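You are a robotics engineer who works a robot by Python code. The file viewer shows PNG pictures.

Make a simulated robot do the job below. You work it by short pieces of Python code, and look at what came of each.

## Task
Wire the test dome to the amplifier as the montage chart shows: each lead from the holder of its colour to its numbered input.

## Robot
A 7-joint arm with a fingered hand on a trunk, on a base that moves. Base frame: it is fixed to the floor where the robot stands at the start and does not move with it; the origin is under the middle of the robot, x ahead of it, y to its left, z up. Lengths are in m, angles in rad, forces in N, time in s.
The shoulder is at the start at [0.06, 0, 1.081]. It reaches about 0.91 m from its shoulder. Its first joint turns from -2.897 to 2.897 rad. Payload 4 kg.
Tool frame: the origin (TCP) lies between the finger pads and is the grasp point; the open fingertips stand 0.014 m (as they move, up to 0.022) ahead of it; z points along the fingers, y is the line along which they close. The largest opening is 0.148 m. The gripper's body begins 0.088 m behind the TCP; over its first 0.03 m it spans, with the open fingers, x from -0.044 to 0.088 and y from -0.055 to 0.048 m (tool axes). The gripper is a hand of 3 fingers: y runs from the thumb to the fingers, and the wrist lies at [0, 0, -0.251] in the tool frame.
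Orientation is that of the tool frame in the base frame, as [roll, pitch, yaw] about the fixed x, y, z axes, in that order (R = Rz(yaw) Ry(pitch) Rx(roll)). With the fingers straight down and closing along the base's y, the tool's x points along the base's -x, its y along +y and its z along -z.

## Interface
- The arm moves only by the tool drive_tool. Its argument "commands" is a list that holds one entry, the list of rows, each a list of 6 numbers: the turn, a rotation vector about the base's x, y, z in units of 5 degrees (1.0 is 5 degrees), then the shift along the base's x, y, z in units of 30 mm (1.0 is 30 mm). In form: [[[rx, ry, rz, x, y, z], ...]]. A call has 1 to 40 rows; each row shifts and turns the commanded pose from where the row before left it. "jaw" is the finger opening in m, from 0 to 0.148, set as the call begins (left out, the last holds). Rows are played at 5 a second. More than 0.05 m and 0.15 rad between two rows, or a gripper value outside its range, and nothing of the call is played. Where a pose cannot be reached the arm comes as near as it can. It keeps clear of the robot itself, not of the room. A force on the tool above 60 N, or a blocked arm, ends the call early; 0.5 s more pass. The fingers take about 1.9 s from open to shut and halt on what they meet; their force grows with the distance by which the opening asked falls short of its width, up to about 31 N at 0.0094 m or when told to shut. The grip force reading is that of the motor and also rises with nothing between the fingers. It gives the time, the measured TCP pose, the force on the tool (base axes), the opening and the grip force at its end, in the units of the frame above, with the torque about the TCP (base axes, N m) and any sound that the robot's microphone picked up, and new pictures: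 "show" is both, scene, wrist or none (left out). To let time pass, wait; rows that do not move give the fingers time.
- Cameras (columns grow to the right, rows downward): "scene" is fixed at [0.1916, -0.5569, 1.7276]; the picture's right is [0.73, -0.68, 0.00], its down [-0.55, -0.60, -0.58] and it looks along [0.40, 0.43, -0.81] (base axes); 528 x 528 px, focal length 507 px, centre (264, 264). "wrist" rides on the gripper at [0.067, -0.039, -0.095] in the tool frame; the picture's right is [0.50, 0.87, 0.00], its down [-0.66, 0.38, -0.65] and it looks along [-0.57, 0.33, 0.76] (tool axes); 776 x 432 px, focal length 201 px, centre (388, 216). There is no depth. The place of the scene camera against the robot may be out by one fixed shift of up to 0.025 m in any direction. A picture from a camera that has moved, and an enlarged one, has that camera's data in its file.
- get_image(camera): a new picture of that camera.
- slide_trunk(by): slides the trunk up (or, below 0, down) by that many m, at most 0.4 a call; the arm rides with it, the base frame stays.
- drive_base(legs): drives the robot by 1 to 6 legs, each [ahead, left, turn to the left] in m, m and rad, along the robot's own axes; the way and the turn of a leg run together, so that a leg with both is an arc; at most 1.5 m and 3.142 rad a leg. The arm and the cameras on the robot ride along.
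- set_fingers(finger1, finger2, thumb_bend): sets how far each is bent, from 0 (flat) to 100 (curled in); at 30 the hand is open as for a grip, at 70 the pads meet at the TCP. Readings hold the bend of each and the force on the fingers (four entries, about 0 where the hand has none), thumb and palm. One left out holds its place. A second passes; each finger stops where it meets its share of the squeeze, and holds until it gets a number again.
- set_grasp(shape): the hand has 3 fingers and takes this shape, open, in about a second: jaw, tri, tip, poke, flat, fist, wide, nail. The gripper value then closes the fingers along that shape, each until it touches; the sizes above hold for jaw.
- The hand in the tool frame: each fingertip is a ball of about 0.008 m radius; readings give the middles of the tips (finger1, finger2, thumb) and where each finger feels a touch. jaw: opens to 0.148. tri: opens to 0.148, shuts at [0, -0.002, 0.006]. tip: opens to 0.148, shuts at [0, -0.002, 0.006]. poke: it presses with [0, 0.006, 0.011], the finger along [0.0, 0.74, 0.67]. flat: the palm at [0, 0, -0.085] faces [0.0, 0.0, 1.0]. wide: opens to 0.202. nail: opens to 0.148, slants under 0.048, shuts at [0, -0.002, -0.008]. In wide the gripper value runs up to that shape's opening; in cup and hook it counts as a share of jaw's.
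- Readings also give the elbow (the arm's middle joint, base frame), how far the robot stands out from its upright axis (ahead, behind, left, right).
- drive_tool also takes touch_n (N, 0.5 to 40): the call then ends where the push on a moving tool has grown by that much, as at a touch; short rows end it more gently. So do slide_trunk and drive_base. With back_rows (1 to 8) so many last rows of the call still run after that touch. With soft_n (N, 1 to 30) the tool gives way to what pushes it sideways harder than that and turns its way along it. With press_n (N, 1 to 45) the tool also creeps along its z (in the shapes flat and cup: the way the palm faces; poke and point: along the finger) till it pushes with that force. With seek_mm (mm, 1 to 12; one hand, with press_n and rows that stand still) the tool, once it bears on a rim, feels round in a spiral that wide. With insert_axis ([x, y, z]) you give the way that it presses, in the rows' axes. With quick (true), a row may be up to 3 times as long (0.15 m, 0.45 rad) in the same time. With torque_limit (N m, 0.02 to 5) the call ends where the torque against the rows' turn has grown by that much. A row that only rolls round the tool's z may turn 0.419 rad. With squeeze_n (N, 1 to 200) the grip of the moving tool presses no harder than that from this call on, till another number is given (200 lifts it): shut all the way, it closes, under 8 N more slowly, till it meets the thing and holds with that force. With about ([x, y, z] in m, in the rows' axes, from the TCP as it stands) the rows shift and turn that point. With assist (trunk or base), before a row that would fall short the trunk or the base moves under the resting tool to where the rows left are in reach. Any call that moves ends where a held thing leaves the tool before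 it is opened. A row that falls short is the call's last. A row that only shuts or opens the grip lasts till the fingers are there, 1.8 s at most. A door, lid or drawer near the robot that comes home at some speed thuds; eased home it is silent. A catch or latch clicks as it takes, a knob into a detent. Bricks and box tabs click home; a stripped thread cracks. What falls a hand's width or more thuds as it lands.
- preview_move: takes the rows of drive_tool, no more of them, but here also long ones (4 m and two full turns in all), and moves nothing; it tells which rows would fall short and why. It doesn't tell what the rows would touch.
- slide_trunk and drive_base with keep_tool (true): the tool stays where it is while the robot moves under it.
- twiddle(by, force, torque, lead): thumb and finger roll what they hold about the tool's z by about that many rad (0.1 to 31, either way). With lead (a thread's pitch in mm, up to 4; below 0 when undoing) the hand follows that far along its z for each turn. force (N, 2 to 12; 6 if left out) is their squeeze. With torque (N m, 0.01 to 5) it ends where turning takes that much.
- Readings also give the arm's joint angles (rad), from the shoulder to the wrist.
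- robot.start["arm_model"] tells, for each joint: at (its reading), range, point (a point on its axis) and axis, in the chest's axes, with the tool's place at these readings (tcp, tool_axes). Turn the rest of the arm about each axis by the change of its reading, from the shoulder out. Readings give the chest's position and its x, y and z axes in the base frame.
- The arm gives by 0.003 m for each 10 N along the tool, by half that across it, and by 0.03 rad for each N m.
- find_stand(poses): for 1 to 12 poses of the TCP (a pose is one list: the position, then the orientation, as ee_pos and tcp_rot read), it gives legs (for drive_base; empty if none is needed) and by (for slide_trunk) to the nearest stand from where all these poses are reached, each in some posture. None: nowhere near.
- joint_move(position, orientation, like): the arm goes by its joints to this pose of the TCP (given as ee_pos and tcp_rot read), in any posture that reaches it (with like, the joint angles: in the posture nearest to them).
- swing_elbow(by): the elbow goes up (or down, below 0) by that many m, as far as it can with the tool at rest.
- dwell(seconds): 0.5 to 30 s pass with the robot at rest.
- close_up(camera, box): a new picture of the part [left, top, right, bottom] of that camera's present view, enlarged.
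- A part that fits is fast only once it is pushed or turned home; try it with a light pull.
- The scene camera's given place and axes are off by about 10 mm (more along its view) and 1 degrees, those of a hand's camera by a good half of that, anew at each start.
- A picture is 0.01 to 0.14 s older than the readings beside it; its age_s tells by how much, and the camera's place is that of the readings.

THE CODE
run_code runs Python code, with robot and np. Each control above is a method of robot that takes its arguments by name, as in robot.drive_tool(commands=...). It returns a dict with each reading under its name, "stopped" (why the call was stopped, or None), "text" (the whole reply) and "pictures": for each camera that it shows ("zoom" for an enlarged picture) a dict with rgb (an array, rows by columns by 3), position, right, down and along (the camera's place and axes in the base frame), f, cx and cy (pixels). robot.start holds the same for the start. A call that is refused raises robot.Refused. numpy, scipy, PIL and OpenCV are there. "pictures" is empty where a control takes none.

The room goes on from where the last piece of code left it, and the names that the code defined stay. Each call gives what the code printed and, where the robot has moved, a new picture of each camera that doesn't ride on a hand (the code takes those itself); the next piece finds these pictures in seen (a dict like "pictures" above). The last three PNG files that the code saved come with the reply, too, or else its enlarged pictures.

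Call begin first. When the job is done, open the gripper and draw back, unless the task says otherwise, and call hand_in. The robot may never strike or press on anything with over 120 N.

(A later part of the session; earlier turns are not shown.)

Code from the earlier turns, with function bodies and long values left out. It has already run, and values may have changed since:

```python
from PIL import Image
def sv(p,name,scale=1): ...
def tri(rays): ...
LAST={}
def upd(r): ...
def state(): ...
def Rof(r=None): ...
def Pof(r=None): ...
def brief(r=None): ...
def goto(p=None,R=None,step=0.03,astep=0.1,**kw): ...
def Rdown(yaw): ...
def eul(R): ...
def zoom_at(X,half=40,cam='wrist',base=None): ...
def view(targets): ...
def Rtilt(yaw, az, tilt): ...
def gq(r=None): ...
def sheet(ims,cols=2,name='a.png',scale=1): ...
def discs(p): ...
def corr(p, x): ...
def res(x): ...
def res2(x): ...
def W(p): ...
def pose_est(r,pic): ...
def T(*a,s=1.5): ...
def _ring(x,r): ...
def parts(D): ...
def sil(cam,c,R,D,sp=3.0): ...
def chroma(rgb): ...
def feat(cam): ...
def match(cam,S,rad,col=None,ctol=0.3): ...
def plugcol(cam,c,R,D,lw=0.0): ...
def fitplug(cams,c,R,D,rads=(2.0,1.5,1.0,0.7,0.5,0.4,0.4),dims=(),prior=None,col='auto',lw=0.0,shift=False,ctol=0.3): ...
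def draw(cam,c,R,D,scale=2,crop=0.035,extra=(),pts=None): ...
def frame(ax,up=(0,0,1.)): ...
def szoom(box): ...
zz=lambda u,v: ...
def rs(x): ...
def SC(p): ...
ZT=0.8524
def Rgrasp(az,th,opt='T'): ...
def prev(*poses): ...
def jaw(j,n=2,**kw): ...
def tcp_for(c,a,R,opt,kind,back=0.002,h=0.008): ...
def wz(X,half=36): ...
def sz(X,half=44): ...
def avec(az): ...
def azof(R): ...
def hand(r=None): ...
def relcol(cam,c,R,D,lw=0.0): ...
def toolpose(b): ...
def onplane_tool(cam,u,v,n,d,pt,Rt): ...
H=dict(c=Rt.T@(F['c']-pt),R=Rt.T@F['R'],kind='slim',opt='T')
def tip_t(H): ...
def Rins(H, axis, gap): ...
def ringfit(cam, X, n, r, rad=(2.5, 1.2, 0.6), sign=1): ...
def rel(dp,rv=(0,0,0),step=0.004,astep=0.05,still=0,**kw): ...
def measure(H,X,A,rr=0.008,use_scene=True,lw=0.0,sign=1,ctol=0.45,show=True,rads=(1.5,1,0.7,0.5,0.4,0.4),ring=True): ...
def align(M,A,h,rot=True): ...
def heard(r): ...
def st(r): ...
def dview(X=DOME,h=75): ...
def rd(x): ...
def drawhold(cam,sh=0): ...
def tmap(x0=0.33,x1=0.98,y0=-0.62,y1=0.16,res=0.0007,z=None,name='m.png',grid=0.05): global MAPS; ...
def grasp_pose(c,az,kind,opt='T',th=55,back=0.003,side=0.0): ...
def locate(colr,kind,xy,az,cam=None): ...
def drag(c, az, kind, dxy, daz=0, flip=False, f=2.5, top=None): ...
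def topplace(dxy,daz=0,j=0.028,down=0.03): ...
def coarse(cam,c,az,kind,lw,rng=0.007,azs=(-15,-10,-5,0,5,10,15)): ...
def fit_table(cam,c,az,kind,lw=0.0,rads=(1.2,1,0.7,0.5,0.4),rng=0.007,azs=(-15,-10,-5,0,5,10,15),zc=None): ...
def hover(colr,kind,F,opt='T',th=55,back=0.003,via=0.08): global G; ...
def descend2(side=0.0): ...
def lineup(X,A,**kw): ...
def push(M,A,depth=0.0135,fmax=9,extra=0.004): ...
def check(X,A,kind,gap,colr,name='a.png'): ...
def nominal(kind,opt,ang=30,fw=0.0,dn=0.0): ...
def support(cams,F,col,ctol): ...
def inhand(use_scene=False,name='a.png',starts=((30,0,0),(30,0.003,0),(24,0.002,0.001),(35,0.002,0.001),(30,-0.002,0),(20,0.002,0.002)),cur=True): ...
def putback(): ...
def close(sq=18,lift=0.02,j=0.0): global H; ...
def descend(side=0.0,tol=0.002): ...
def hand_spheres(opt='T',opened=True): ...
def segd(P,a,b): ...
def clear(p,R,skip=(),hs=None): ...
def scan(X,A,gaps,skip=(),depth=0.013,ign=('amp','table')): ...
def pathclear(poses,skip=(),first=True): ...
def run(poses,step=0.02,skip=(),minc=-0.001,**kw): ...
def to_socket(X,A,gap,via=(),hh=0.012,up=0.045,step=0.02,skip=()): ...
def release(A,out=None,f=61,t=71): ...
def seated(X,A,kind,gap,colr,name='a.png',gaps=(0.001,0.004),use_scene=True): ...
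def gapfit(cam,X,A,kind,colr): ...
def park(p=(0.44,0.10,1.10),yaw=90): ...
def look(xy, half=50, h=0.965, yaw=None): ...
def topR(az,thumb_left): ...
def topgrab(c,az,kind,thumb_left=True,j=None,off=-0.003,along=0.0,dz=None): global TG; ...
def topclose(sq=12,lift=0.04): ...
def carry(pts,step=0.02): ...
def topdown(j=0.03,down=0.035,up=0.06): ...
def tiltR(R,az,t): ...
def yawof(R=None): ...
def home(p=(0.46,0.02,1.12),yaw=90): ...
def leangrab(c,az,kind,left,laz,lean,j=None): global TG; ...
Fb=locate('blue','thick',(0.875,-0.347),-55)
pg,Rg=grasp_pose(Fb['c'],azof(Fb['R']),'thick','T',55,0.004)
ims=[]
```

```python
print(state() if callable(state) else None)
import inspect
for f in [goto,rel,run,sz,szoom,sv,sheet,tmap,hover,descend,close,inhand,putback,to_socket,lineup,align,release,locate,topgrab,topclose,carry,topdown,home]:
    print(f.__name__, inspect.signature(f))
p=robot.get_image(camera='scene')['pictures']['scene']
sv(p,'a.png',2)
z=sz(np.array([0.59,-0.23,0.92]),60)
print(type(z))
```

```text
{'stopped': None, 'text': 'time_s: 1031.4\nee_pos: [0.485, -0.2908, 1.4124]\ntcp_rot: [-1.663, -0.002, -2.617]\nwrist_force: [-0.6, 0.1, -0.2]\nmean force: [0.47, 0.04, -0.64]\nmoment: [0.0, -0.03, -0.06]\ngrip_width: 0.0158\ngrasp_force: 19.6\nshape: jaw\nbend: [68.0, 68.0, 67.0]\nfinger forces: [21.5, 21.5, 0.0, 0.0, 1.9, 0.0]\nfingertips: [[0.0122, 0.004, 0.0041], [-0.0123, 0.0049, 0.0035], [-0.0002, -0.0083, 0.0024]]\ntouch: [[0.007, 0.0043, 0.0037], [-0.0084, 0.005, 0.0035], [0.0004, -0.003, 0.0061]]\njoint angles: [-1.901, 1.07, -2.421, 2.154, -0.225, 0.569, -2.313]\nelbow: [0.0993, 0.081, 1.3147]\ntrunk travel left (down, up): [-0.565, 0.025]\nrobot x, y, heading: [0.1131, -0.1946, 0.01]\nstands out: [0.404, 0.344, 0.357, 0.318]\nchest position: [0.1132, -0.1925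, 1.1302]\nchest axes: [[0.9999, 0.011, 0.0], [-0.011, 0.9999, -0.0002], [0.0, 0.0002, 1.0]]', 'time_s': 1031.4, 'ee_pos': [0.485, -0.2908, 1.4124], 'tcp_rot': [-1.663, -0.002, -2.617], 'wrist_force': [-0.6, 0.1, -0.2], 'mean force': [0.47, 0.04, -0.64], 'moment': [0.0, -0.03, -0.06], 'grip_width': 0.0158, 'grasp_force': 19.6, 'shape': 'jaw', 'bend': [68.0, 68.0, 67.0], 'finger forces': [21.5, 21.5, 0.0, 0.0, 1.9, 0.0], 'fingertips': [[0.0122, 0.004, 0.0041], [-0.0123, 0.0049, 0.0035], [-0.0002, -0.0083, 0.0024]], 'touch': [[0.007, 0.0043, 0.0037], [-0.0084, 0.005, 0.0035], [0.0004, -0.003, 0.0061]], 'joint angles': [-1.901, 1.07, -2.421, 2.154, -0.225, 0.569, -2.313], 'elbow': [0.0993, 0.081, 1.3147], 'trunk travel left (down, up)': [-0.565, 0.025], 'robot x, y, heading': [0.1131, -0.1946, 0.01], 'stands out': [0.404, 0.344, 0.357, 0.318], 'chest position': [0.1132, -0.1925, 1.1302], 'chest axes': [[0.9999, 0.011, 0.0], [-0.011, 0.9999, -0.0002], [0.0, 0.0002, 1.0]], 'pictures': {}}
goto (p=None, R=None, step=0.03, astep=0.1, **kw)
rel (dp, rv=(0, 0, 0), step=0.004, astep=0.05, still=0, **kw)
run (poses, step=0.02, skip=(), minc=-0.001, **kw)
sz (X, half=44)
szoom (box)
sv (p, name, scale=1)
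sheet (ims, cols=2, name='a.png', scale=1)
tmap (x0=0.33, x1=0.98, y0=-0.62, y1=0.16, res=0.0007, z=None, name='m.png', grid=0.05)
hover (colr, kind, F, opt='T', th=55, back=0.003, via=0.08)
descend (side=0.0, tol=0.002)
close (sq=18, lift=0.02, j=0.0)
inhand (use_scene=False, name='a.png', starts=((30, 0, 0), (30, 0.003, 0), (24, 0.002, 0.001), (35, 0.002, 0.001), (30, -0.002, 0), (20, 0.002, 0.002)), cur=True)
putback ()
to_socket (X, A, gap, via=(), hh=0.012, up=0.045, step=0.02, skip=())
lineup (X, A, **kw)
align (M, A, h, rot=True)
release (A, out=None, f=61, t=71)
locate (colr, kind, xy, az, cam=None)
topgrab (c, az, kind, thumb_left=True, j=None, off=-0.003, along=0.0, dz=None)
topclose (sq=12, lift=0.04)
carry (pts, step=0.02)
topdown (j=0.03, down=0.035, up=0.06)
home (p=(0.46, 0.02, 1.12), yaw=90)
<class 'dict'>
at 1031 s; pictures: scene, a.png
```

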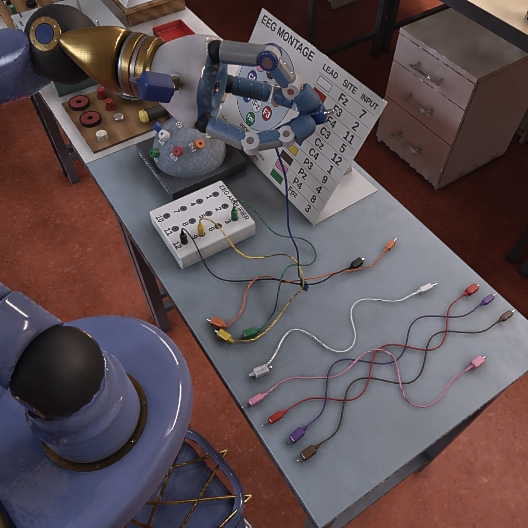

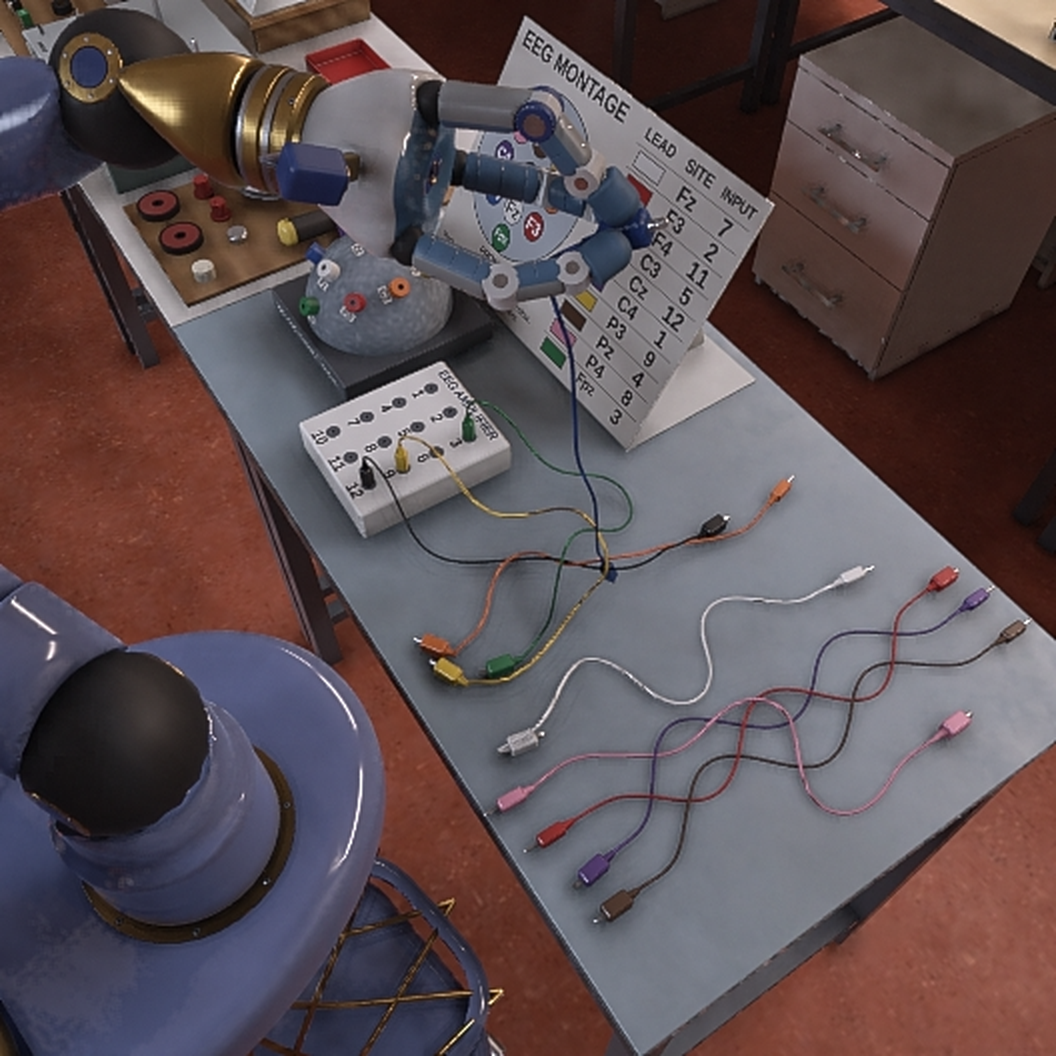

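```python
z=szoom([270,250,340,320]); sv(z,'a.png',1.5)
w=robot.get_image(camera='wrist')['pictures']['wrist']; sv(w,'b.png',1.3)
import dis
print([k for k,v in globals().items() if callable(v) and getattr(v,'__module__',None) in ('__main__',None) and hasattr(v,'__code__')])
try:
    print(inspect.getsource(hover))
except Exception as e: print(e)
```

```text
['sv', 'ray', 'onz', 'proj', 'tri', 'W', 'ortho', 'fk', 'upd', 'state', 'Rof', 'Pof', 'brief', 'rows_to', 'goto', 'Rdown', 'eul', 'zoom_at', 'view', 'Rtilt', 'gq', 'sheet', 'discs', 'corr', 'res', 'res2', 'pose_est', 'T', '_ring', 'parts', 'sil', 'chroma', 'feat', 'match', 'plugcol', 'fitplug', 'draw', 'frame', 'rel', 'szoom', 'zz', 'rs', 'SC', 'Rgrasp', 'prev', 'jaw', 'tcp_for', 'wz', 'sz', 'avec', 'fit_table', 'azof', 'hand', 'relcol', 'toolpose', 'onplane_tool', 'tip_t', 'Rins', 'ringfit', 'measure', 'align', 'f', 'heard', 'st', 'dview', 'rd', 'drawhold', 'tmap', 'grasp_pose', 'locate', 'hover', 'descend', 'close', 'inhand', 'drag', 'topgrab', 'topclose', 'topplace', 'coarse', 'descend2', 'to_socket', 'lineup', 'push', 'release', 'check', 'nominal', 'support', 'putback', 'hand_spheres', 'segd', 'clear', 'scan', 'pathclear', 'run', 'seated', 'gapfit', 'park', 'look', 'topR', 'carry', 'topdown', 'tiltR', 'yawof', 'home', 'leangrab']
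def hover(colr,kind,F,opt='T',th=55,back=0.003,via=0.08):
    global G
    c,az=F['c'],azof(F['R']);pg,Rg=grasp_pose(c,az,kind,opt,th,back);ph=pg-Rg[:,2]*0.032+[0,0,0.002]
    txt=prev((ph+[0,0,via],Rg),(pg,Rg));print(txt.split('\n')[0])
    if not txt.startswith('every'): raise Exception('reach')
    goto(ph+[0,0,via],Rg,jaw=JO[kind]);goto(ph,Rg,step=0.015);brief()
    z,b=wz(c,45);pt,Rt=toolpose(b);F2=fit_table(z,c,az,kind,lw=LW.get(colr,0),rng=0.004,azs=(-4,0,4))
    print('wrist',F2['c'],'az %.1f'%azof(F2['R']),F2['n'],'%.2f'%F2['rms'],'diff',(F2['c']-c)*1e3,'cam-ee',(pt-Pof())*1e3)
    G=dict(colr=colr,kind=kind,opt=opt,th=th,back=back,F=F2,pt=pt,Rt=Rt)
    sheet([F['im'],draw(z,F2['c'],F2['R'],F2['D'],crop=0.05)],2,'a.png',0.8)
at 1031 s; pictures: a.png, b.png
```

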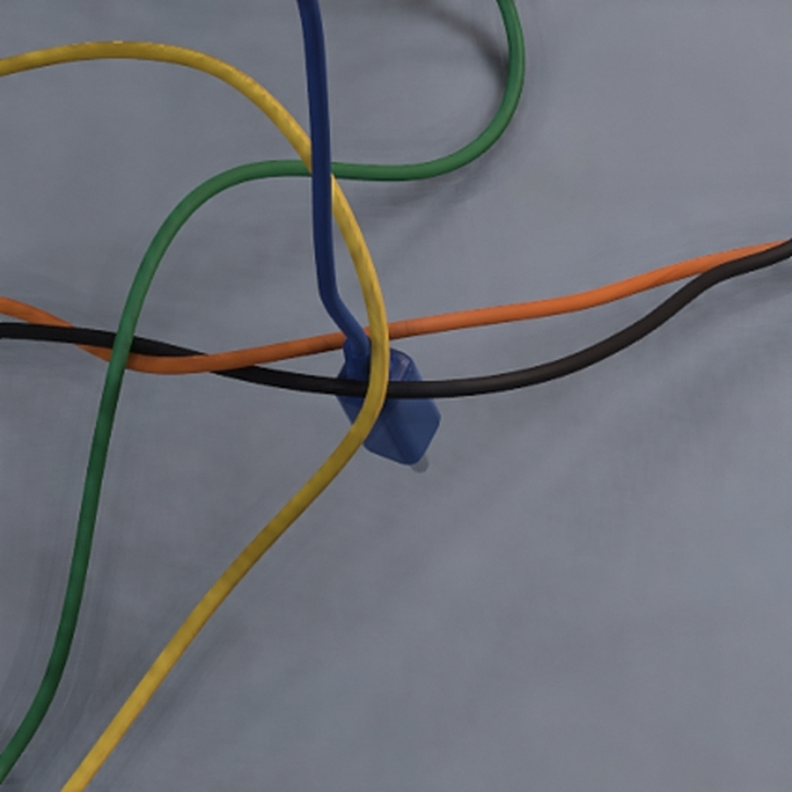

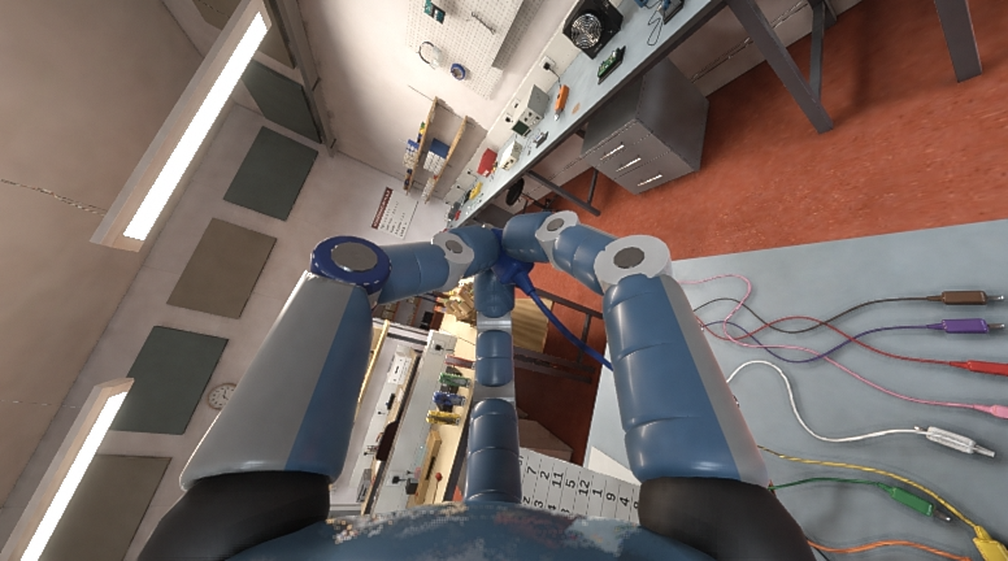

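```python
ims=[]
R=Rof()
for p in [(0.56,-0.29,1.42),(0.64,-0.29,1.425),(0.71,-0.29,1.425)]:
    run([(np.array(p),R)],step=0.015); hand()
    ims.append(szoom([270,220,380,330]))
sheet(ims,3,'a.png',0.9)
```

```text
every row is in reach
path [('chart', 446, 0), ('p_12', 469, 0), ('p_9', 474, 0), ('p_3', 493, 0)]
w 0.0158 gf 20.2 bend [68.0, 68.0, 67.0] ff [21.3, 21.4, 0.0, 0.1, 1.8, 0.0] F [-0.2, -0.2, -0.3] 
  tips [[0.0122, 0.004, 0.0041], [-0.0123, 0.0049, 0.0035], [-0.0002, -0.0083, 0.0024]] 
  touch [[0.0074, 0.0038, 0.0036], [-0.0072, 0.0055, 0.0037], [0.0003, -0.0025, 0.0063]]
every row is in reach
path [('chart', 394, 0), ('p_12', 468, 0), ('p_9', 468, 0), ('p_3', 476, 0)]
w 0.0158 gf 20.1 bend [68.0, 68.0, 67.0] ff [21.5, 21.4, 0.1, 0.1, 1.8, 0.1] F [-0.7, 1.2, -0.7] 
  tips [[0.0122, 0.004, 0.0041], [-0.0123, 0.0049, 0.0035], [-0.0002, -0.0083, 0.0024]] 
  touch [[0.0069, 0.0035, 0.0045], [-0.0077, 0.0049, 0.0037], [-0.0005, -0.0033, 0.0062]]
every row is in reach
path [('chart', 354, 0), ('p_3', 466, 0), ('p_9', 467, 0), ('p_12', 468, 0)]
w 0.0158 gf 20.1 bend [68.0, 68.0, 67.0] ff [21.5, 21.5, 0.1, 0.0, 1.8, 0.0] F [-0.6, 0.0, 0.4] 
  tips [[0.0122, 0.004, 0.0041], [-0.0123, 0.0049, 0.0035], [-0.0002, -0.0083, 0.0024]] 
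  touch [[0.007, 0.0039, 0.0043], [-0.0083, 0.0047, 0.0037], [-0.0001, -0.0025, 0.0064]]
at 1037 s; pictures: scene, a.png
```

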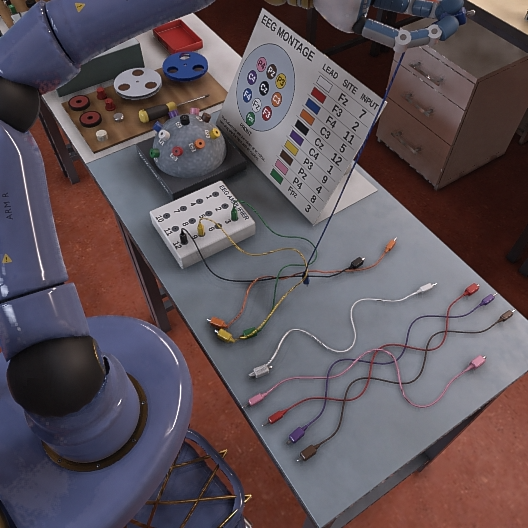

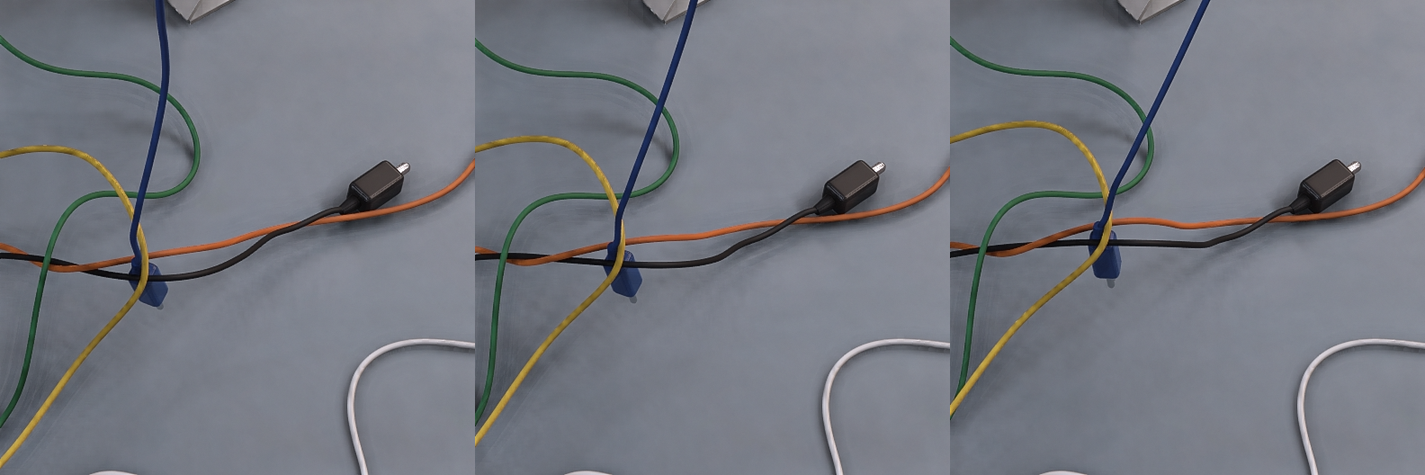

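```python
ims=[szoom([280,245,340,305])]
for p in [(0.75,-0.27,1.425),(0.77,-0.24,1.43)]:
    run([(np.array(p),R)],step=0.01); print(LAST['finger forces'],LAST['wrist_force'])
    ims.append(szoom([280,235,350,305]))
sheet(ims,3,'a.png',0.9)
```

```text
every row is in reach
path [('chart', 329, 0), ('p_3', 462, 0), ('p_9', 469, 0), ('p_12', 476, 0)]
[21.4, 21.5, 0.0, 0.1, 1.7, 0.0] [0.0, 0.3, -0.1]
every row is in reach
path [('chart', 319, 0), ('p_3', 462, 0), ('p_9', 470, 0), ('p_12', 479, 0)]
[21.7, 21.5, 0.0, 0.0, 1.8, 0.0] [-0.2, 0.1, 0.3]
at 1041 s; pictures: scene, a.png
```

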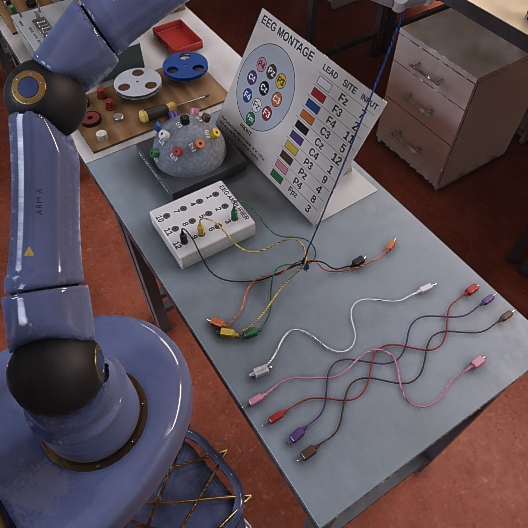

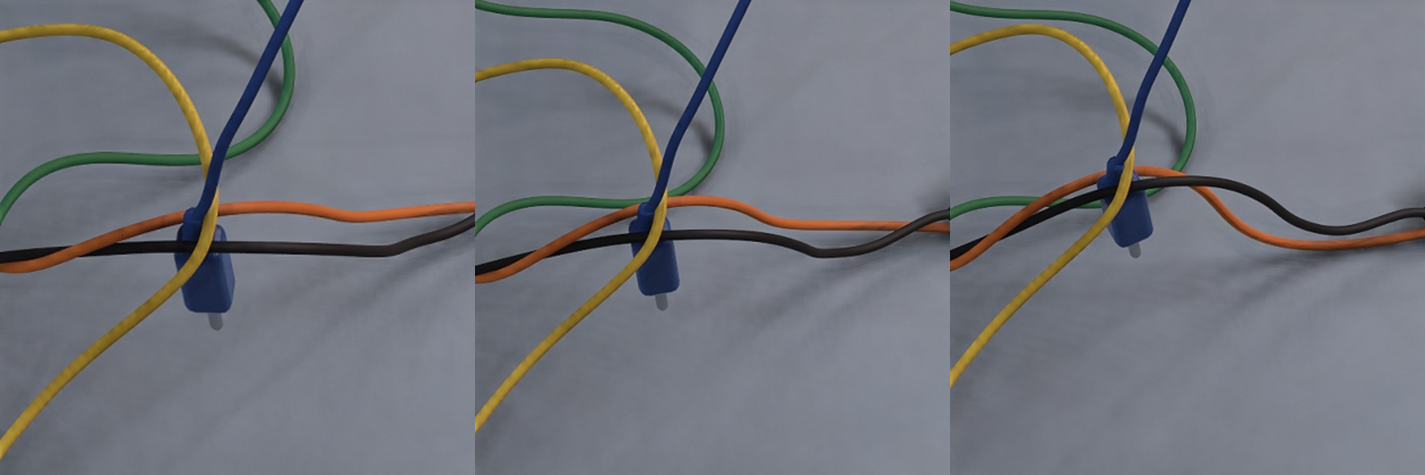

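```python
def shake(n=4,a=0.02,d=(0,0,1)):
    d=np.array(d,float);rows=[]
    for i in range(n): rows+=[[0,0,0]+list(-d*a/0.03),[0,0,0]+list(d*a/0.03)]
    return upd(robot.drive_tool(commands=[[list(map(float,x)) for x in rows]+[[0.]*6]*2]))
ims=[]
run([(np.array((0.70,-0.22,1.415)),R)],step=0.012); ims.append(szoom([265,225,355,315]))
run([(np.array((0.66,-0.10,1.42)),R)],step=0.012); ims.append(szoom([265,225,355,315]))
shake(4,0.03); hand(); ims.append(szoom([265,225,355,315]))
sheet(ims,3,'a.png',0.9)
```

```text
every row is in reach
path [('chart', 319, 0), ('p_9', 450, 0), ('p_3', 451, 0), ('p_12', 454, 0)]
every row is in reach
path [('chart', 339, 0), ('p_3', 446, 0), ('h_black', 446, 0), ('p_9', 449, 0)]
w 0.0157 gf 20.5 bend [68.0, 68.0, 67.0] ff [21.3, 21.5, 0.0, 0.1, 1.5, 0.1] F [-0.4, -0.1, 0.7] 
  tips [[0.0122, 0.004, 0.0041], [-0.0123, 0.0049, 0.0035], [-0.0002, -0.0083, 0.0024]] 
  touch [[0.0068, 0.0037, 0.0041], [-0.0083, 0.0058, 0.0044], [-0.0006, -0.0019, 0.0055]]
at 1049 s; pictures: scene, a.png
```

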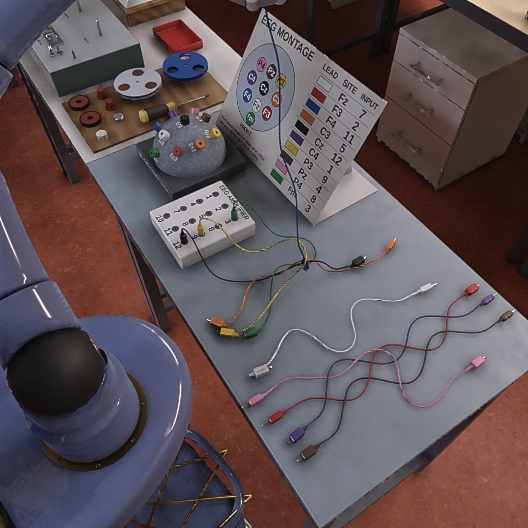

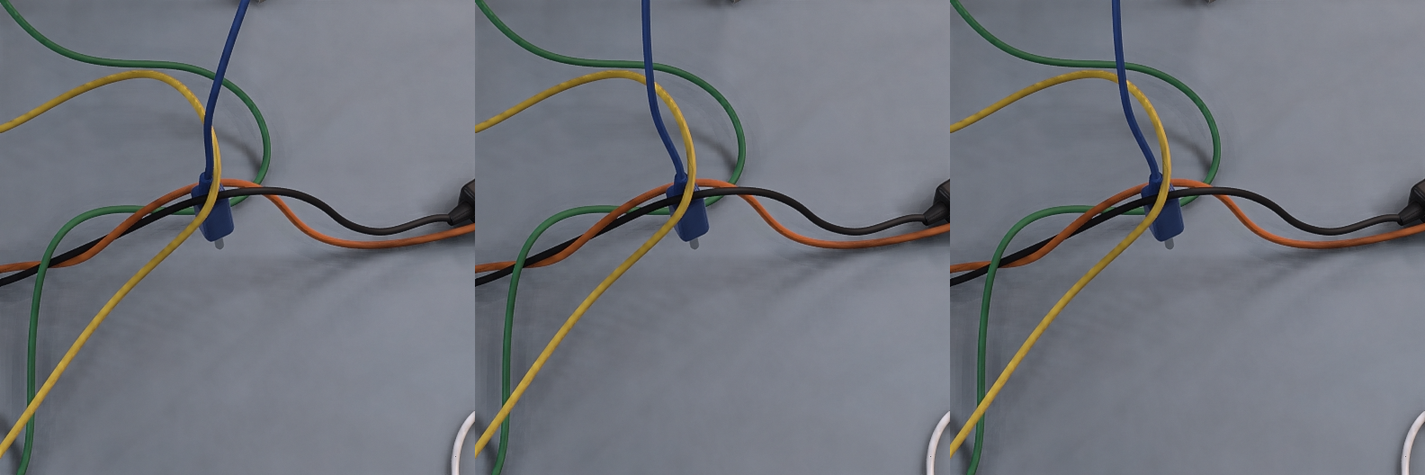

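```python
tmap(0.32,0.98,-0.66,0.12,0.0007)
print(H['c'],H['R'][:,0])
```

```text
[-0.0002  0.0037  0.007 ] [-0.0099 -0.5834  0.8122]
at 1049 s; pictures: m.png
```

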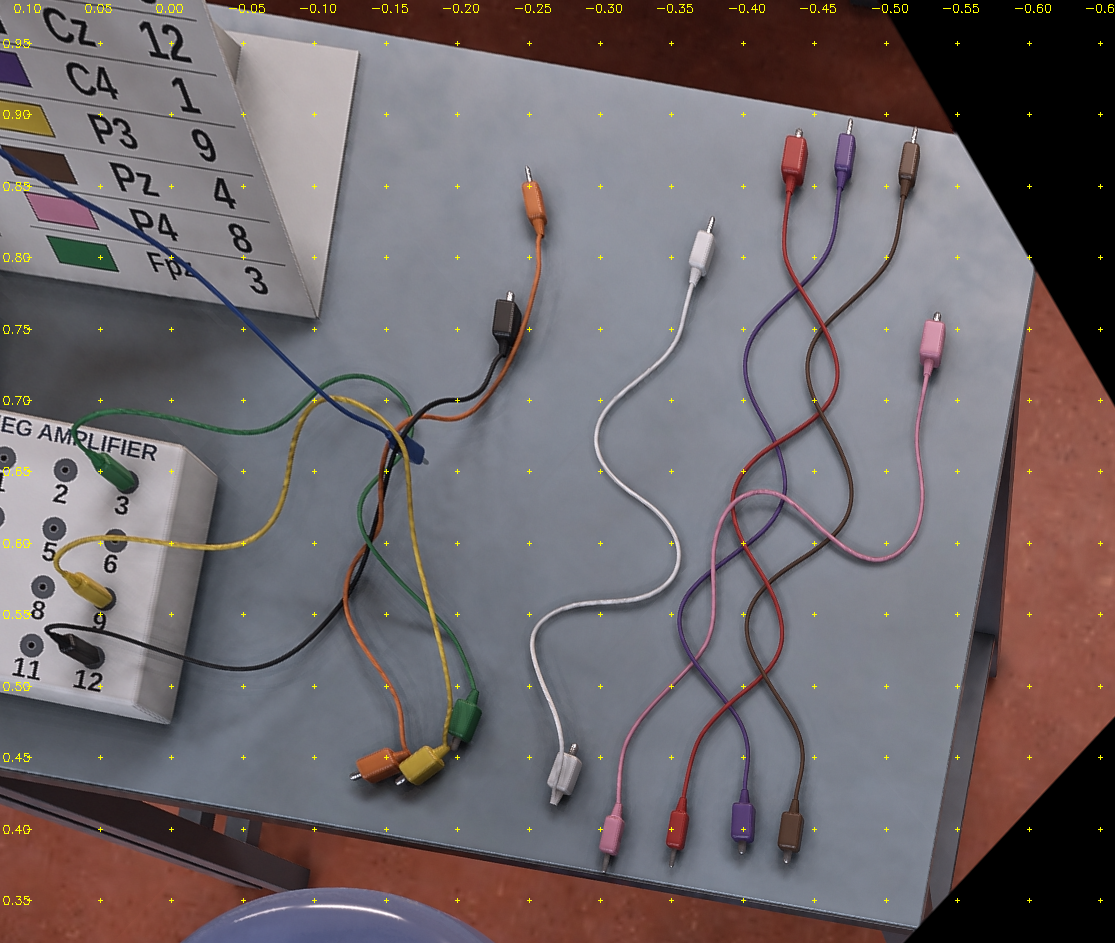

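```python
azb=-85
pg,Rg=grasp_pose([0.49,-0.48,0],azb,'thick')
poses=[(np.array((0.60,-0.30,1.37)),Rgrasp(-65,85)),(np.array((0.54,-0.45,1.22)),Rgrasp(-75,75)),(np.array((0.48,-0.54,1.05)),Rgrasp(-85,62)),(np.array((0.47,-0.54,0.96)),Rg),(pg+[0,0,0.035],Rg)]
print(prev(*poses,(pg,Rg)))
```

```text
every row is in reach
fingertips at the last pose, as now bent (base frame): [[0.478, -0.48, 0.869], [0.502, -0.477, 0.868], [0.491, -0.484, 0.88]]
at 1049 s; pictures: scene
```

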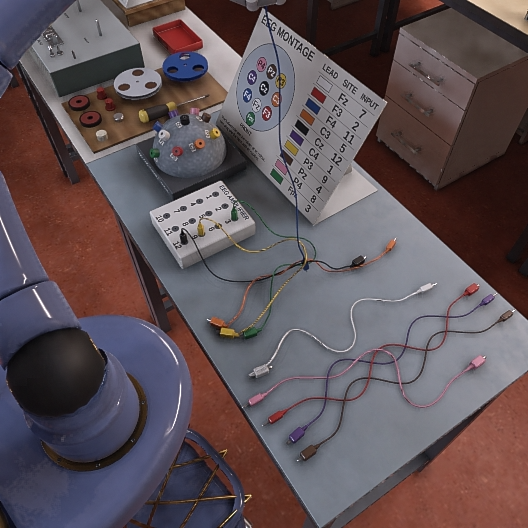

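```python
run(poses,step=0.02); brief(); hand()
tmap(0.32,0.98,-0.66,0.12,0.0009)
```

```text
every row is in reach
path [('table', 34, 4), ('amp', 268, 4), ('p_9', 271, 4), ('p_12', 271, 4)]
t=1061 pos [0.4891, -0.4759, 0.9059] rot [-2.183, -0.005, -3.05] F [0.1, 0.0, 0.3] M [0.0, 0.04, -0.01] q [-0.7, 1.185, -1.072, 2.363, 0.127, -0.073, -1.693] stopped: None
w 0.0155 gf 20.4 bend [68.0, 68.0, 67.0] ff [20.9, 21.1, 0.0, 0.1, 1.1, 0.0] F [0.1, 0.0, 0.3] 
  tips [[0.0122, 0.004, 0.0041], [-0.0123, 0.0049, 0.0035], [-0.0002, -0.0083, 0.0024]] 
  touch [[0.0073, 0.004, 0.0038], [-0.0077, 0.0057, 0.0042], [-0.0001, -0.0022, 0.0059]]
at 1061 s; pictures: scene, m.png
```

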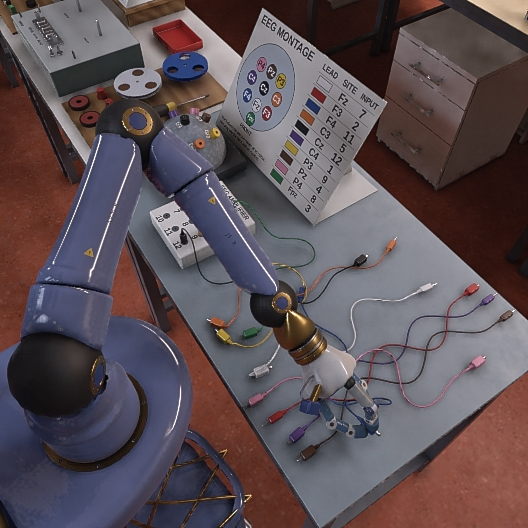

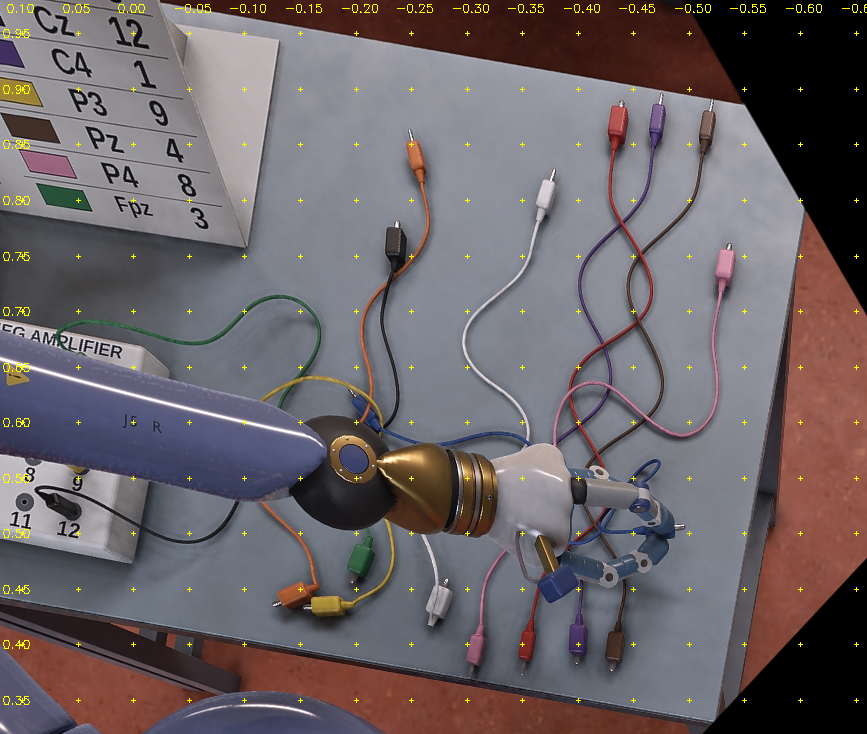

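```python
r=rel([0,0,-0.04],step=0.0015,touch_n=2.2);st(r);rel([0,0,0.003]);jaw(0.034,5)
rel([0,0,0.03],step=0.006);rel([0,0,0.09],step=0.02);brief()
w=robot.get_image(camera='wrist')['pictures']['wrist']; sv(w,'b.png',1.2)
home((0.42,-0.05,1.15))
tmap(0.32,0.98,-0.62,0.12,0.0007)
```

```text
[0.4885, -0.4758, 0.8673] Fm None [16.0, 16.2, 0.0, 0.1, 11.5, 0.1] None []
t=1072 pos [0.4889, -0.4755, 0.9891] rot [-2.183, -0.007, -3.049] F [-0.4, -0.5, 0.6] M [-0.03, 0.0, -0.02] q [-0.805, 0.974, -1.293, 2.402, -0.033, 0.054, -1.768] stopped: None
t=1076 pos [0.4202, -0.0501, 1.1503] rot [3.139, 0.003, 1.571] F [1.5, 0.4, 1.0] M [0.02, 0.03, 0.0] q [-0.546, -0.209, -0.024, 2.098, -0.012, 1.251, 0.536] stopped: None
at 1076 s; pictures: scene, b.png, m.png
```

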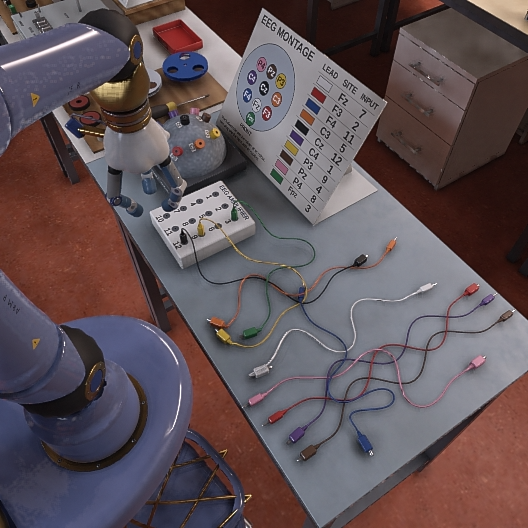

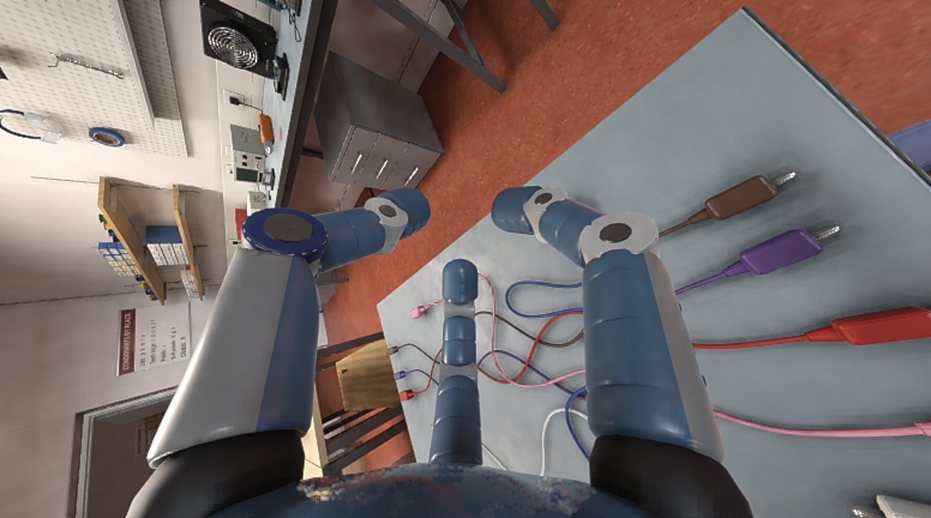

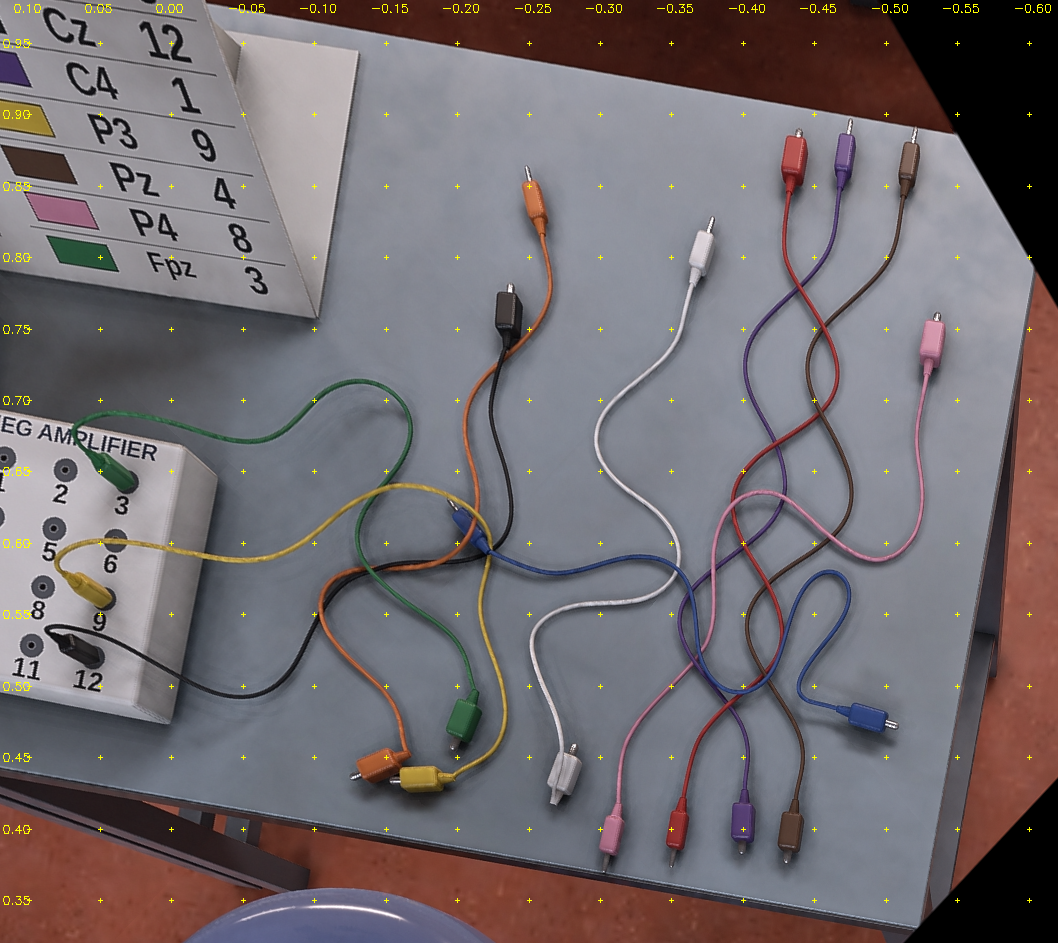

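```python
sheet([sz(np.array([0.61,-0.21,0.86]),30),sz(np.array([0.575,-0.14,0.86]),40)],2,'a.png',1.3)
```

```text
at 1076 s; pictures: a.png
```

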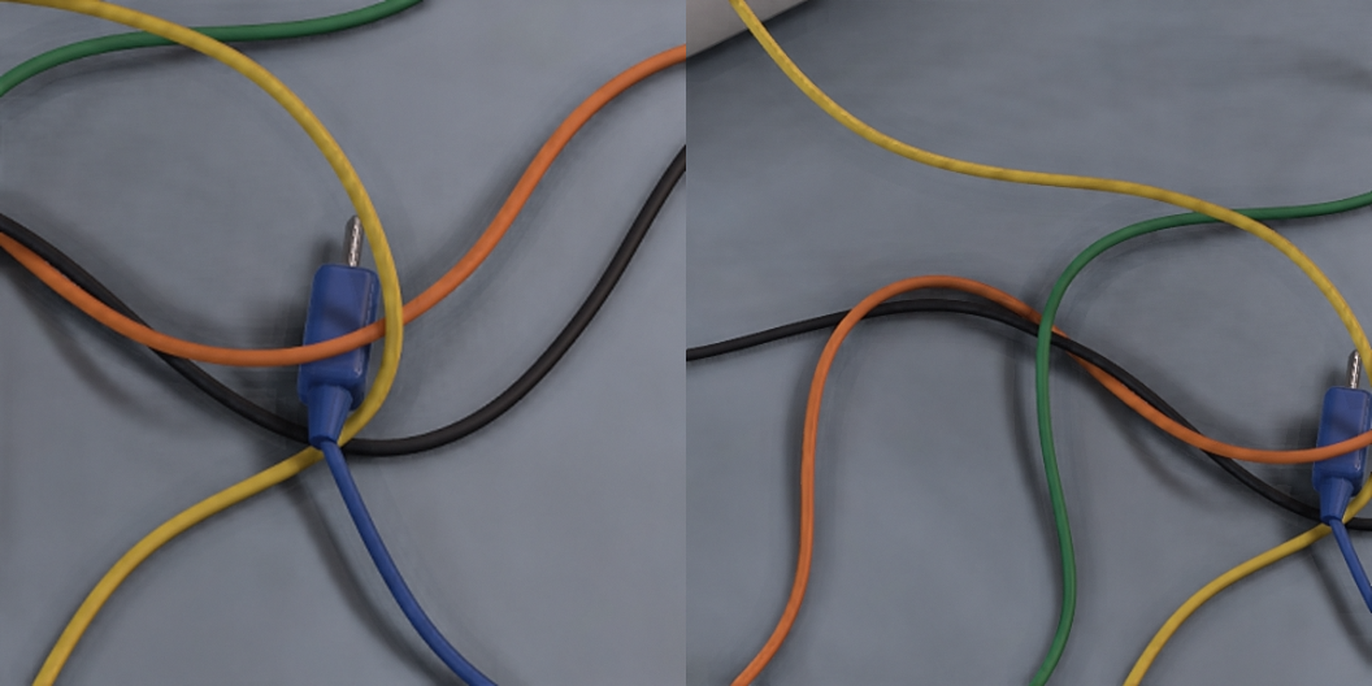

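```python
F=locate('black','thick',(0.761,-0.236),0)
c=F['c'];az=azof(F['R'])
topgrab(c,az,'thick',thumb_left=True,along=0.001,dz=0.003)
z0=wz(c,60)[0]
z=topclose(lift=0.03)
sheet([F['im'],z0,z],3,'a.png',0.8)
```

```text
located black [ 0.7587 -0.2359  0.8595] az -6.4 111 0.14
every row is in reach
down [ 2.6161 -0.3245  2.9   ] [0.1, 0.0, 0.0, 0.1, 0.0, 0.1] None
w 0.0194 gf 8.1 bend [68.0, 67.0, 64.0] ff [3.4, 7.1, 0.0, 0.0, 10.5, 0.1] F [-0.2, -0.9, 0.0] 
  tips [[0.0105, 0.0064, 0.0037], [-0.0114, 0.0082, 0.0057], [0.0, -0.0174, 0.0062]] 
  touch [[0.0087, 0.0002, 0.0042], [-0.0094, 0.0037, 0.0046], [0.0013, -0.0127, 0.006]]
at 1089 s; pictures: scene, a.png
```

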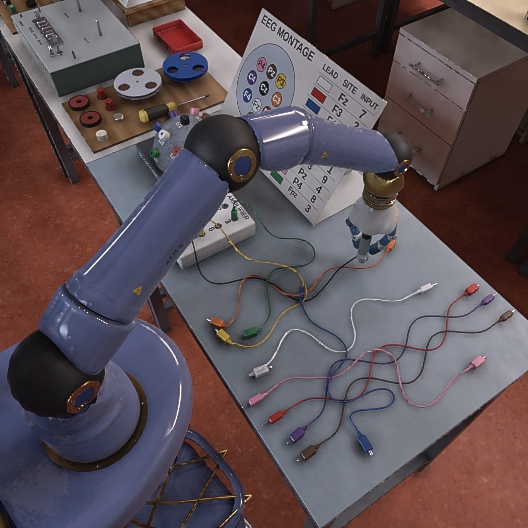

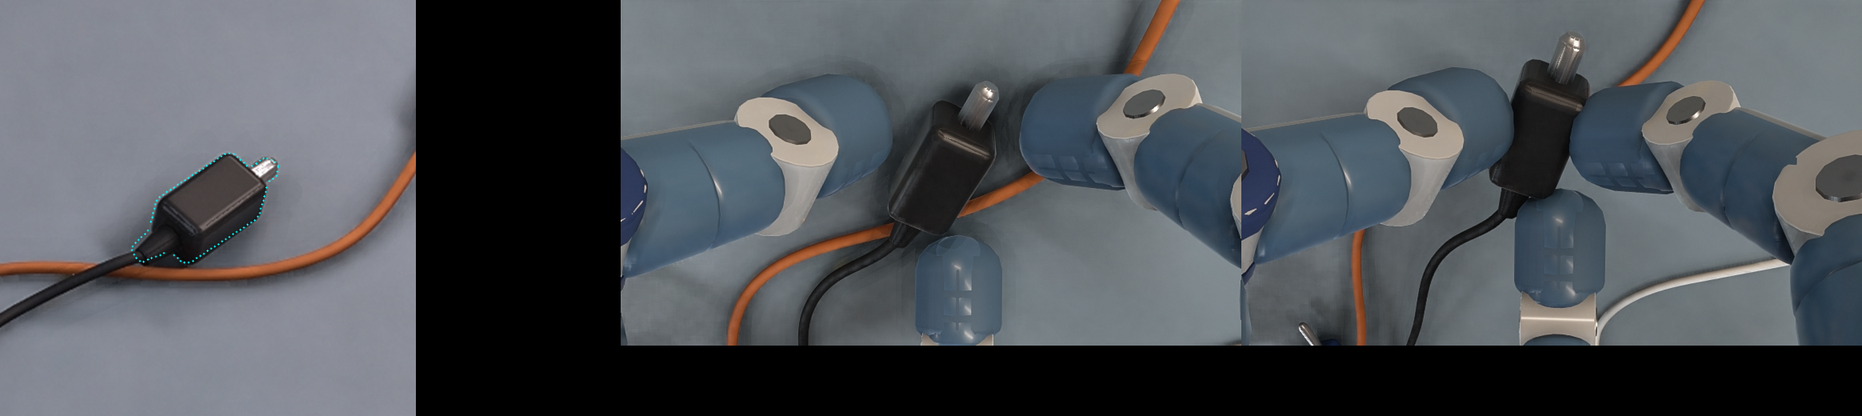

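```python
carry([(0.757,-0.30,ZT+0.04,-20)],step=0.012)
topdown(j=0.032)
home((0.42,-0.05,1.15))
tmap(0.38,0.92,-0.56,0.08,0.0006)
```

```text
every row is in reach
path [('table', 26, 0), ('chart', 81, 0), ('amp', 211, 0), ('p_3', 239, 0)]
placed at [0.7561, -0.2998, 0.869] True [6.1, 8.9, 0.0, 0.0, 11.1, 0.0]
t=1104 pos [0.4201, -0.0504, 1.1491] rot [3.133, 0.009, 1.569] F [0.3, 0.5, -0.5] M [-0.02, 0.0, -0.01] q [-0.508, -0.209, 0.01, 2.1, -0.009, 1.248, 0.536] stopped: None
at 1104 s; pictures: scene, m.png
```

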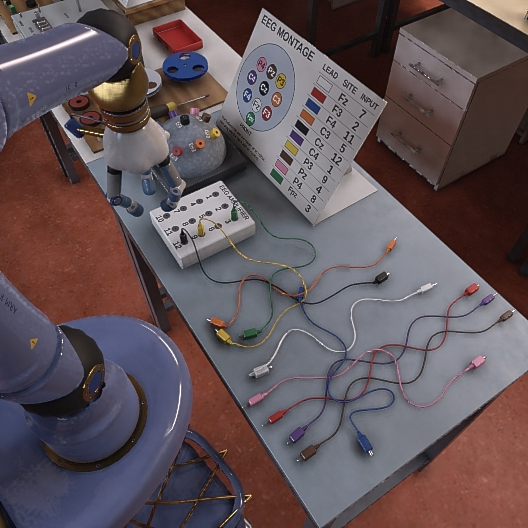

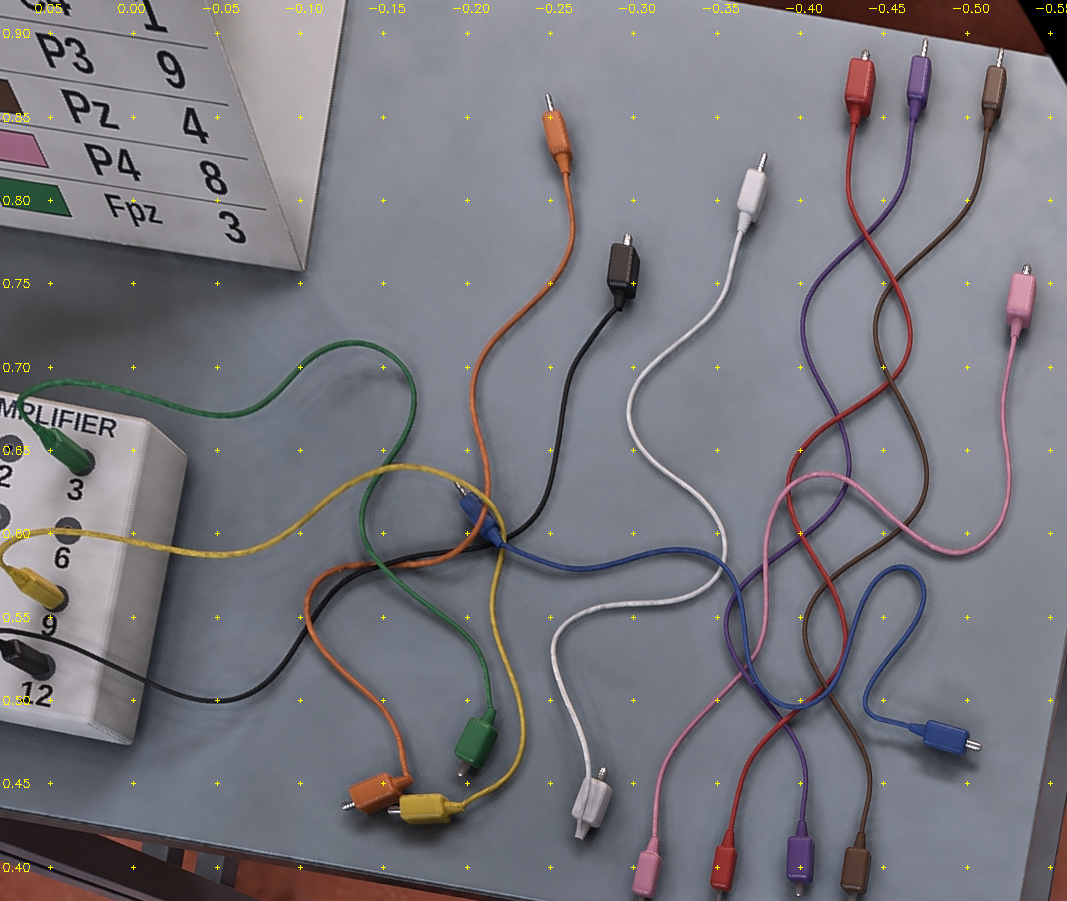

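```python
F=locate('blue','thick',(0.478,-0.487),-100)
pg,Rg=grasp_pose(F['c'],azof(F['R']),'thick')
print(prev((np.array([0.48,-0.35,1.08]),Rgrasp(-95,40)),(pg+[0,0.03,0.1],Rg),(pg,Rg)))
print(azof(Rof()),Rof())
```

```text
located blue [ 0.4775 -0.4872  0.8594] az -106.7 221 0.18
every row is in reach
fingertips at the last pose, as now bent (base frame): [[0.459, -0.477, 0.861], [0.499, -0.488, 0.86], [0.473, -0.502, 0.889]]
89.89707805602615 [[ 0.0018  1.      0.0086]
 [ 1.     -0.0017 -0.009 ]
 [-0.009   0.0086 -0.9999]]
at 1104 s; pictures: scene, 1277_zoom.png
```

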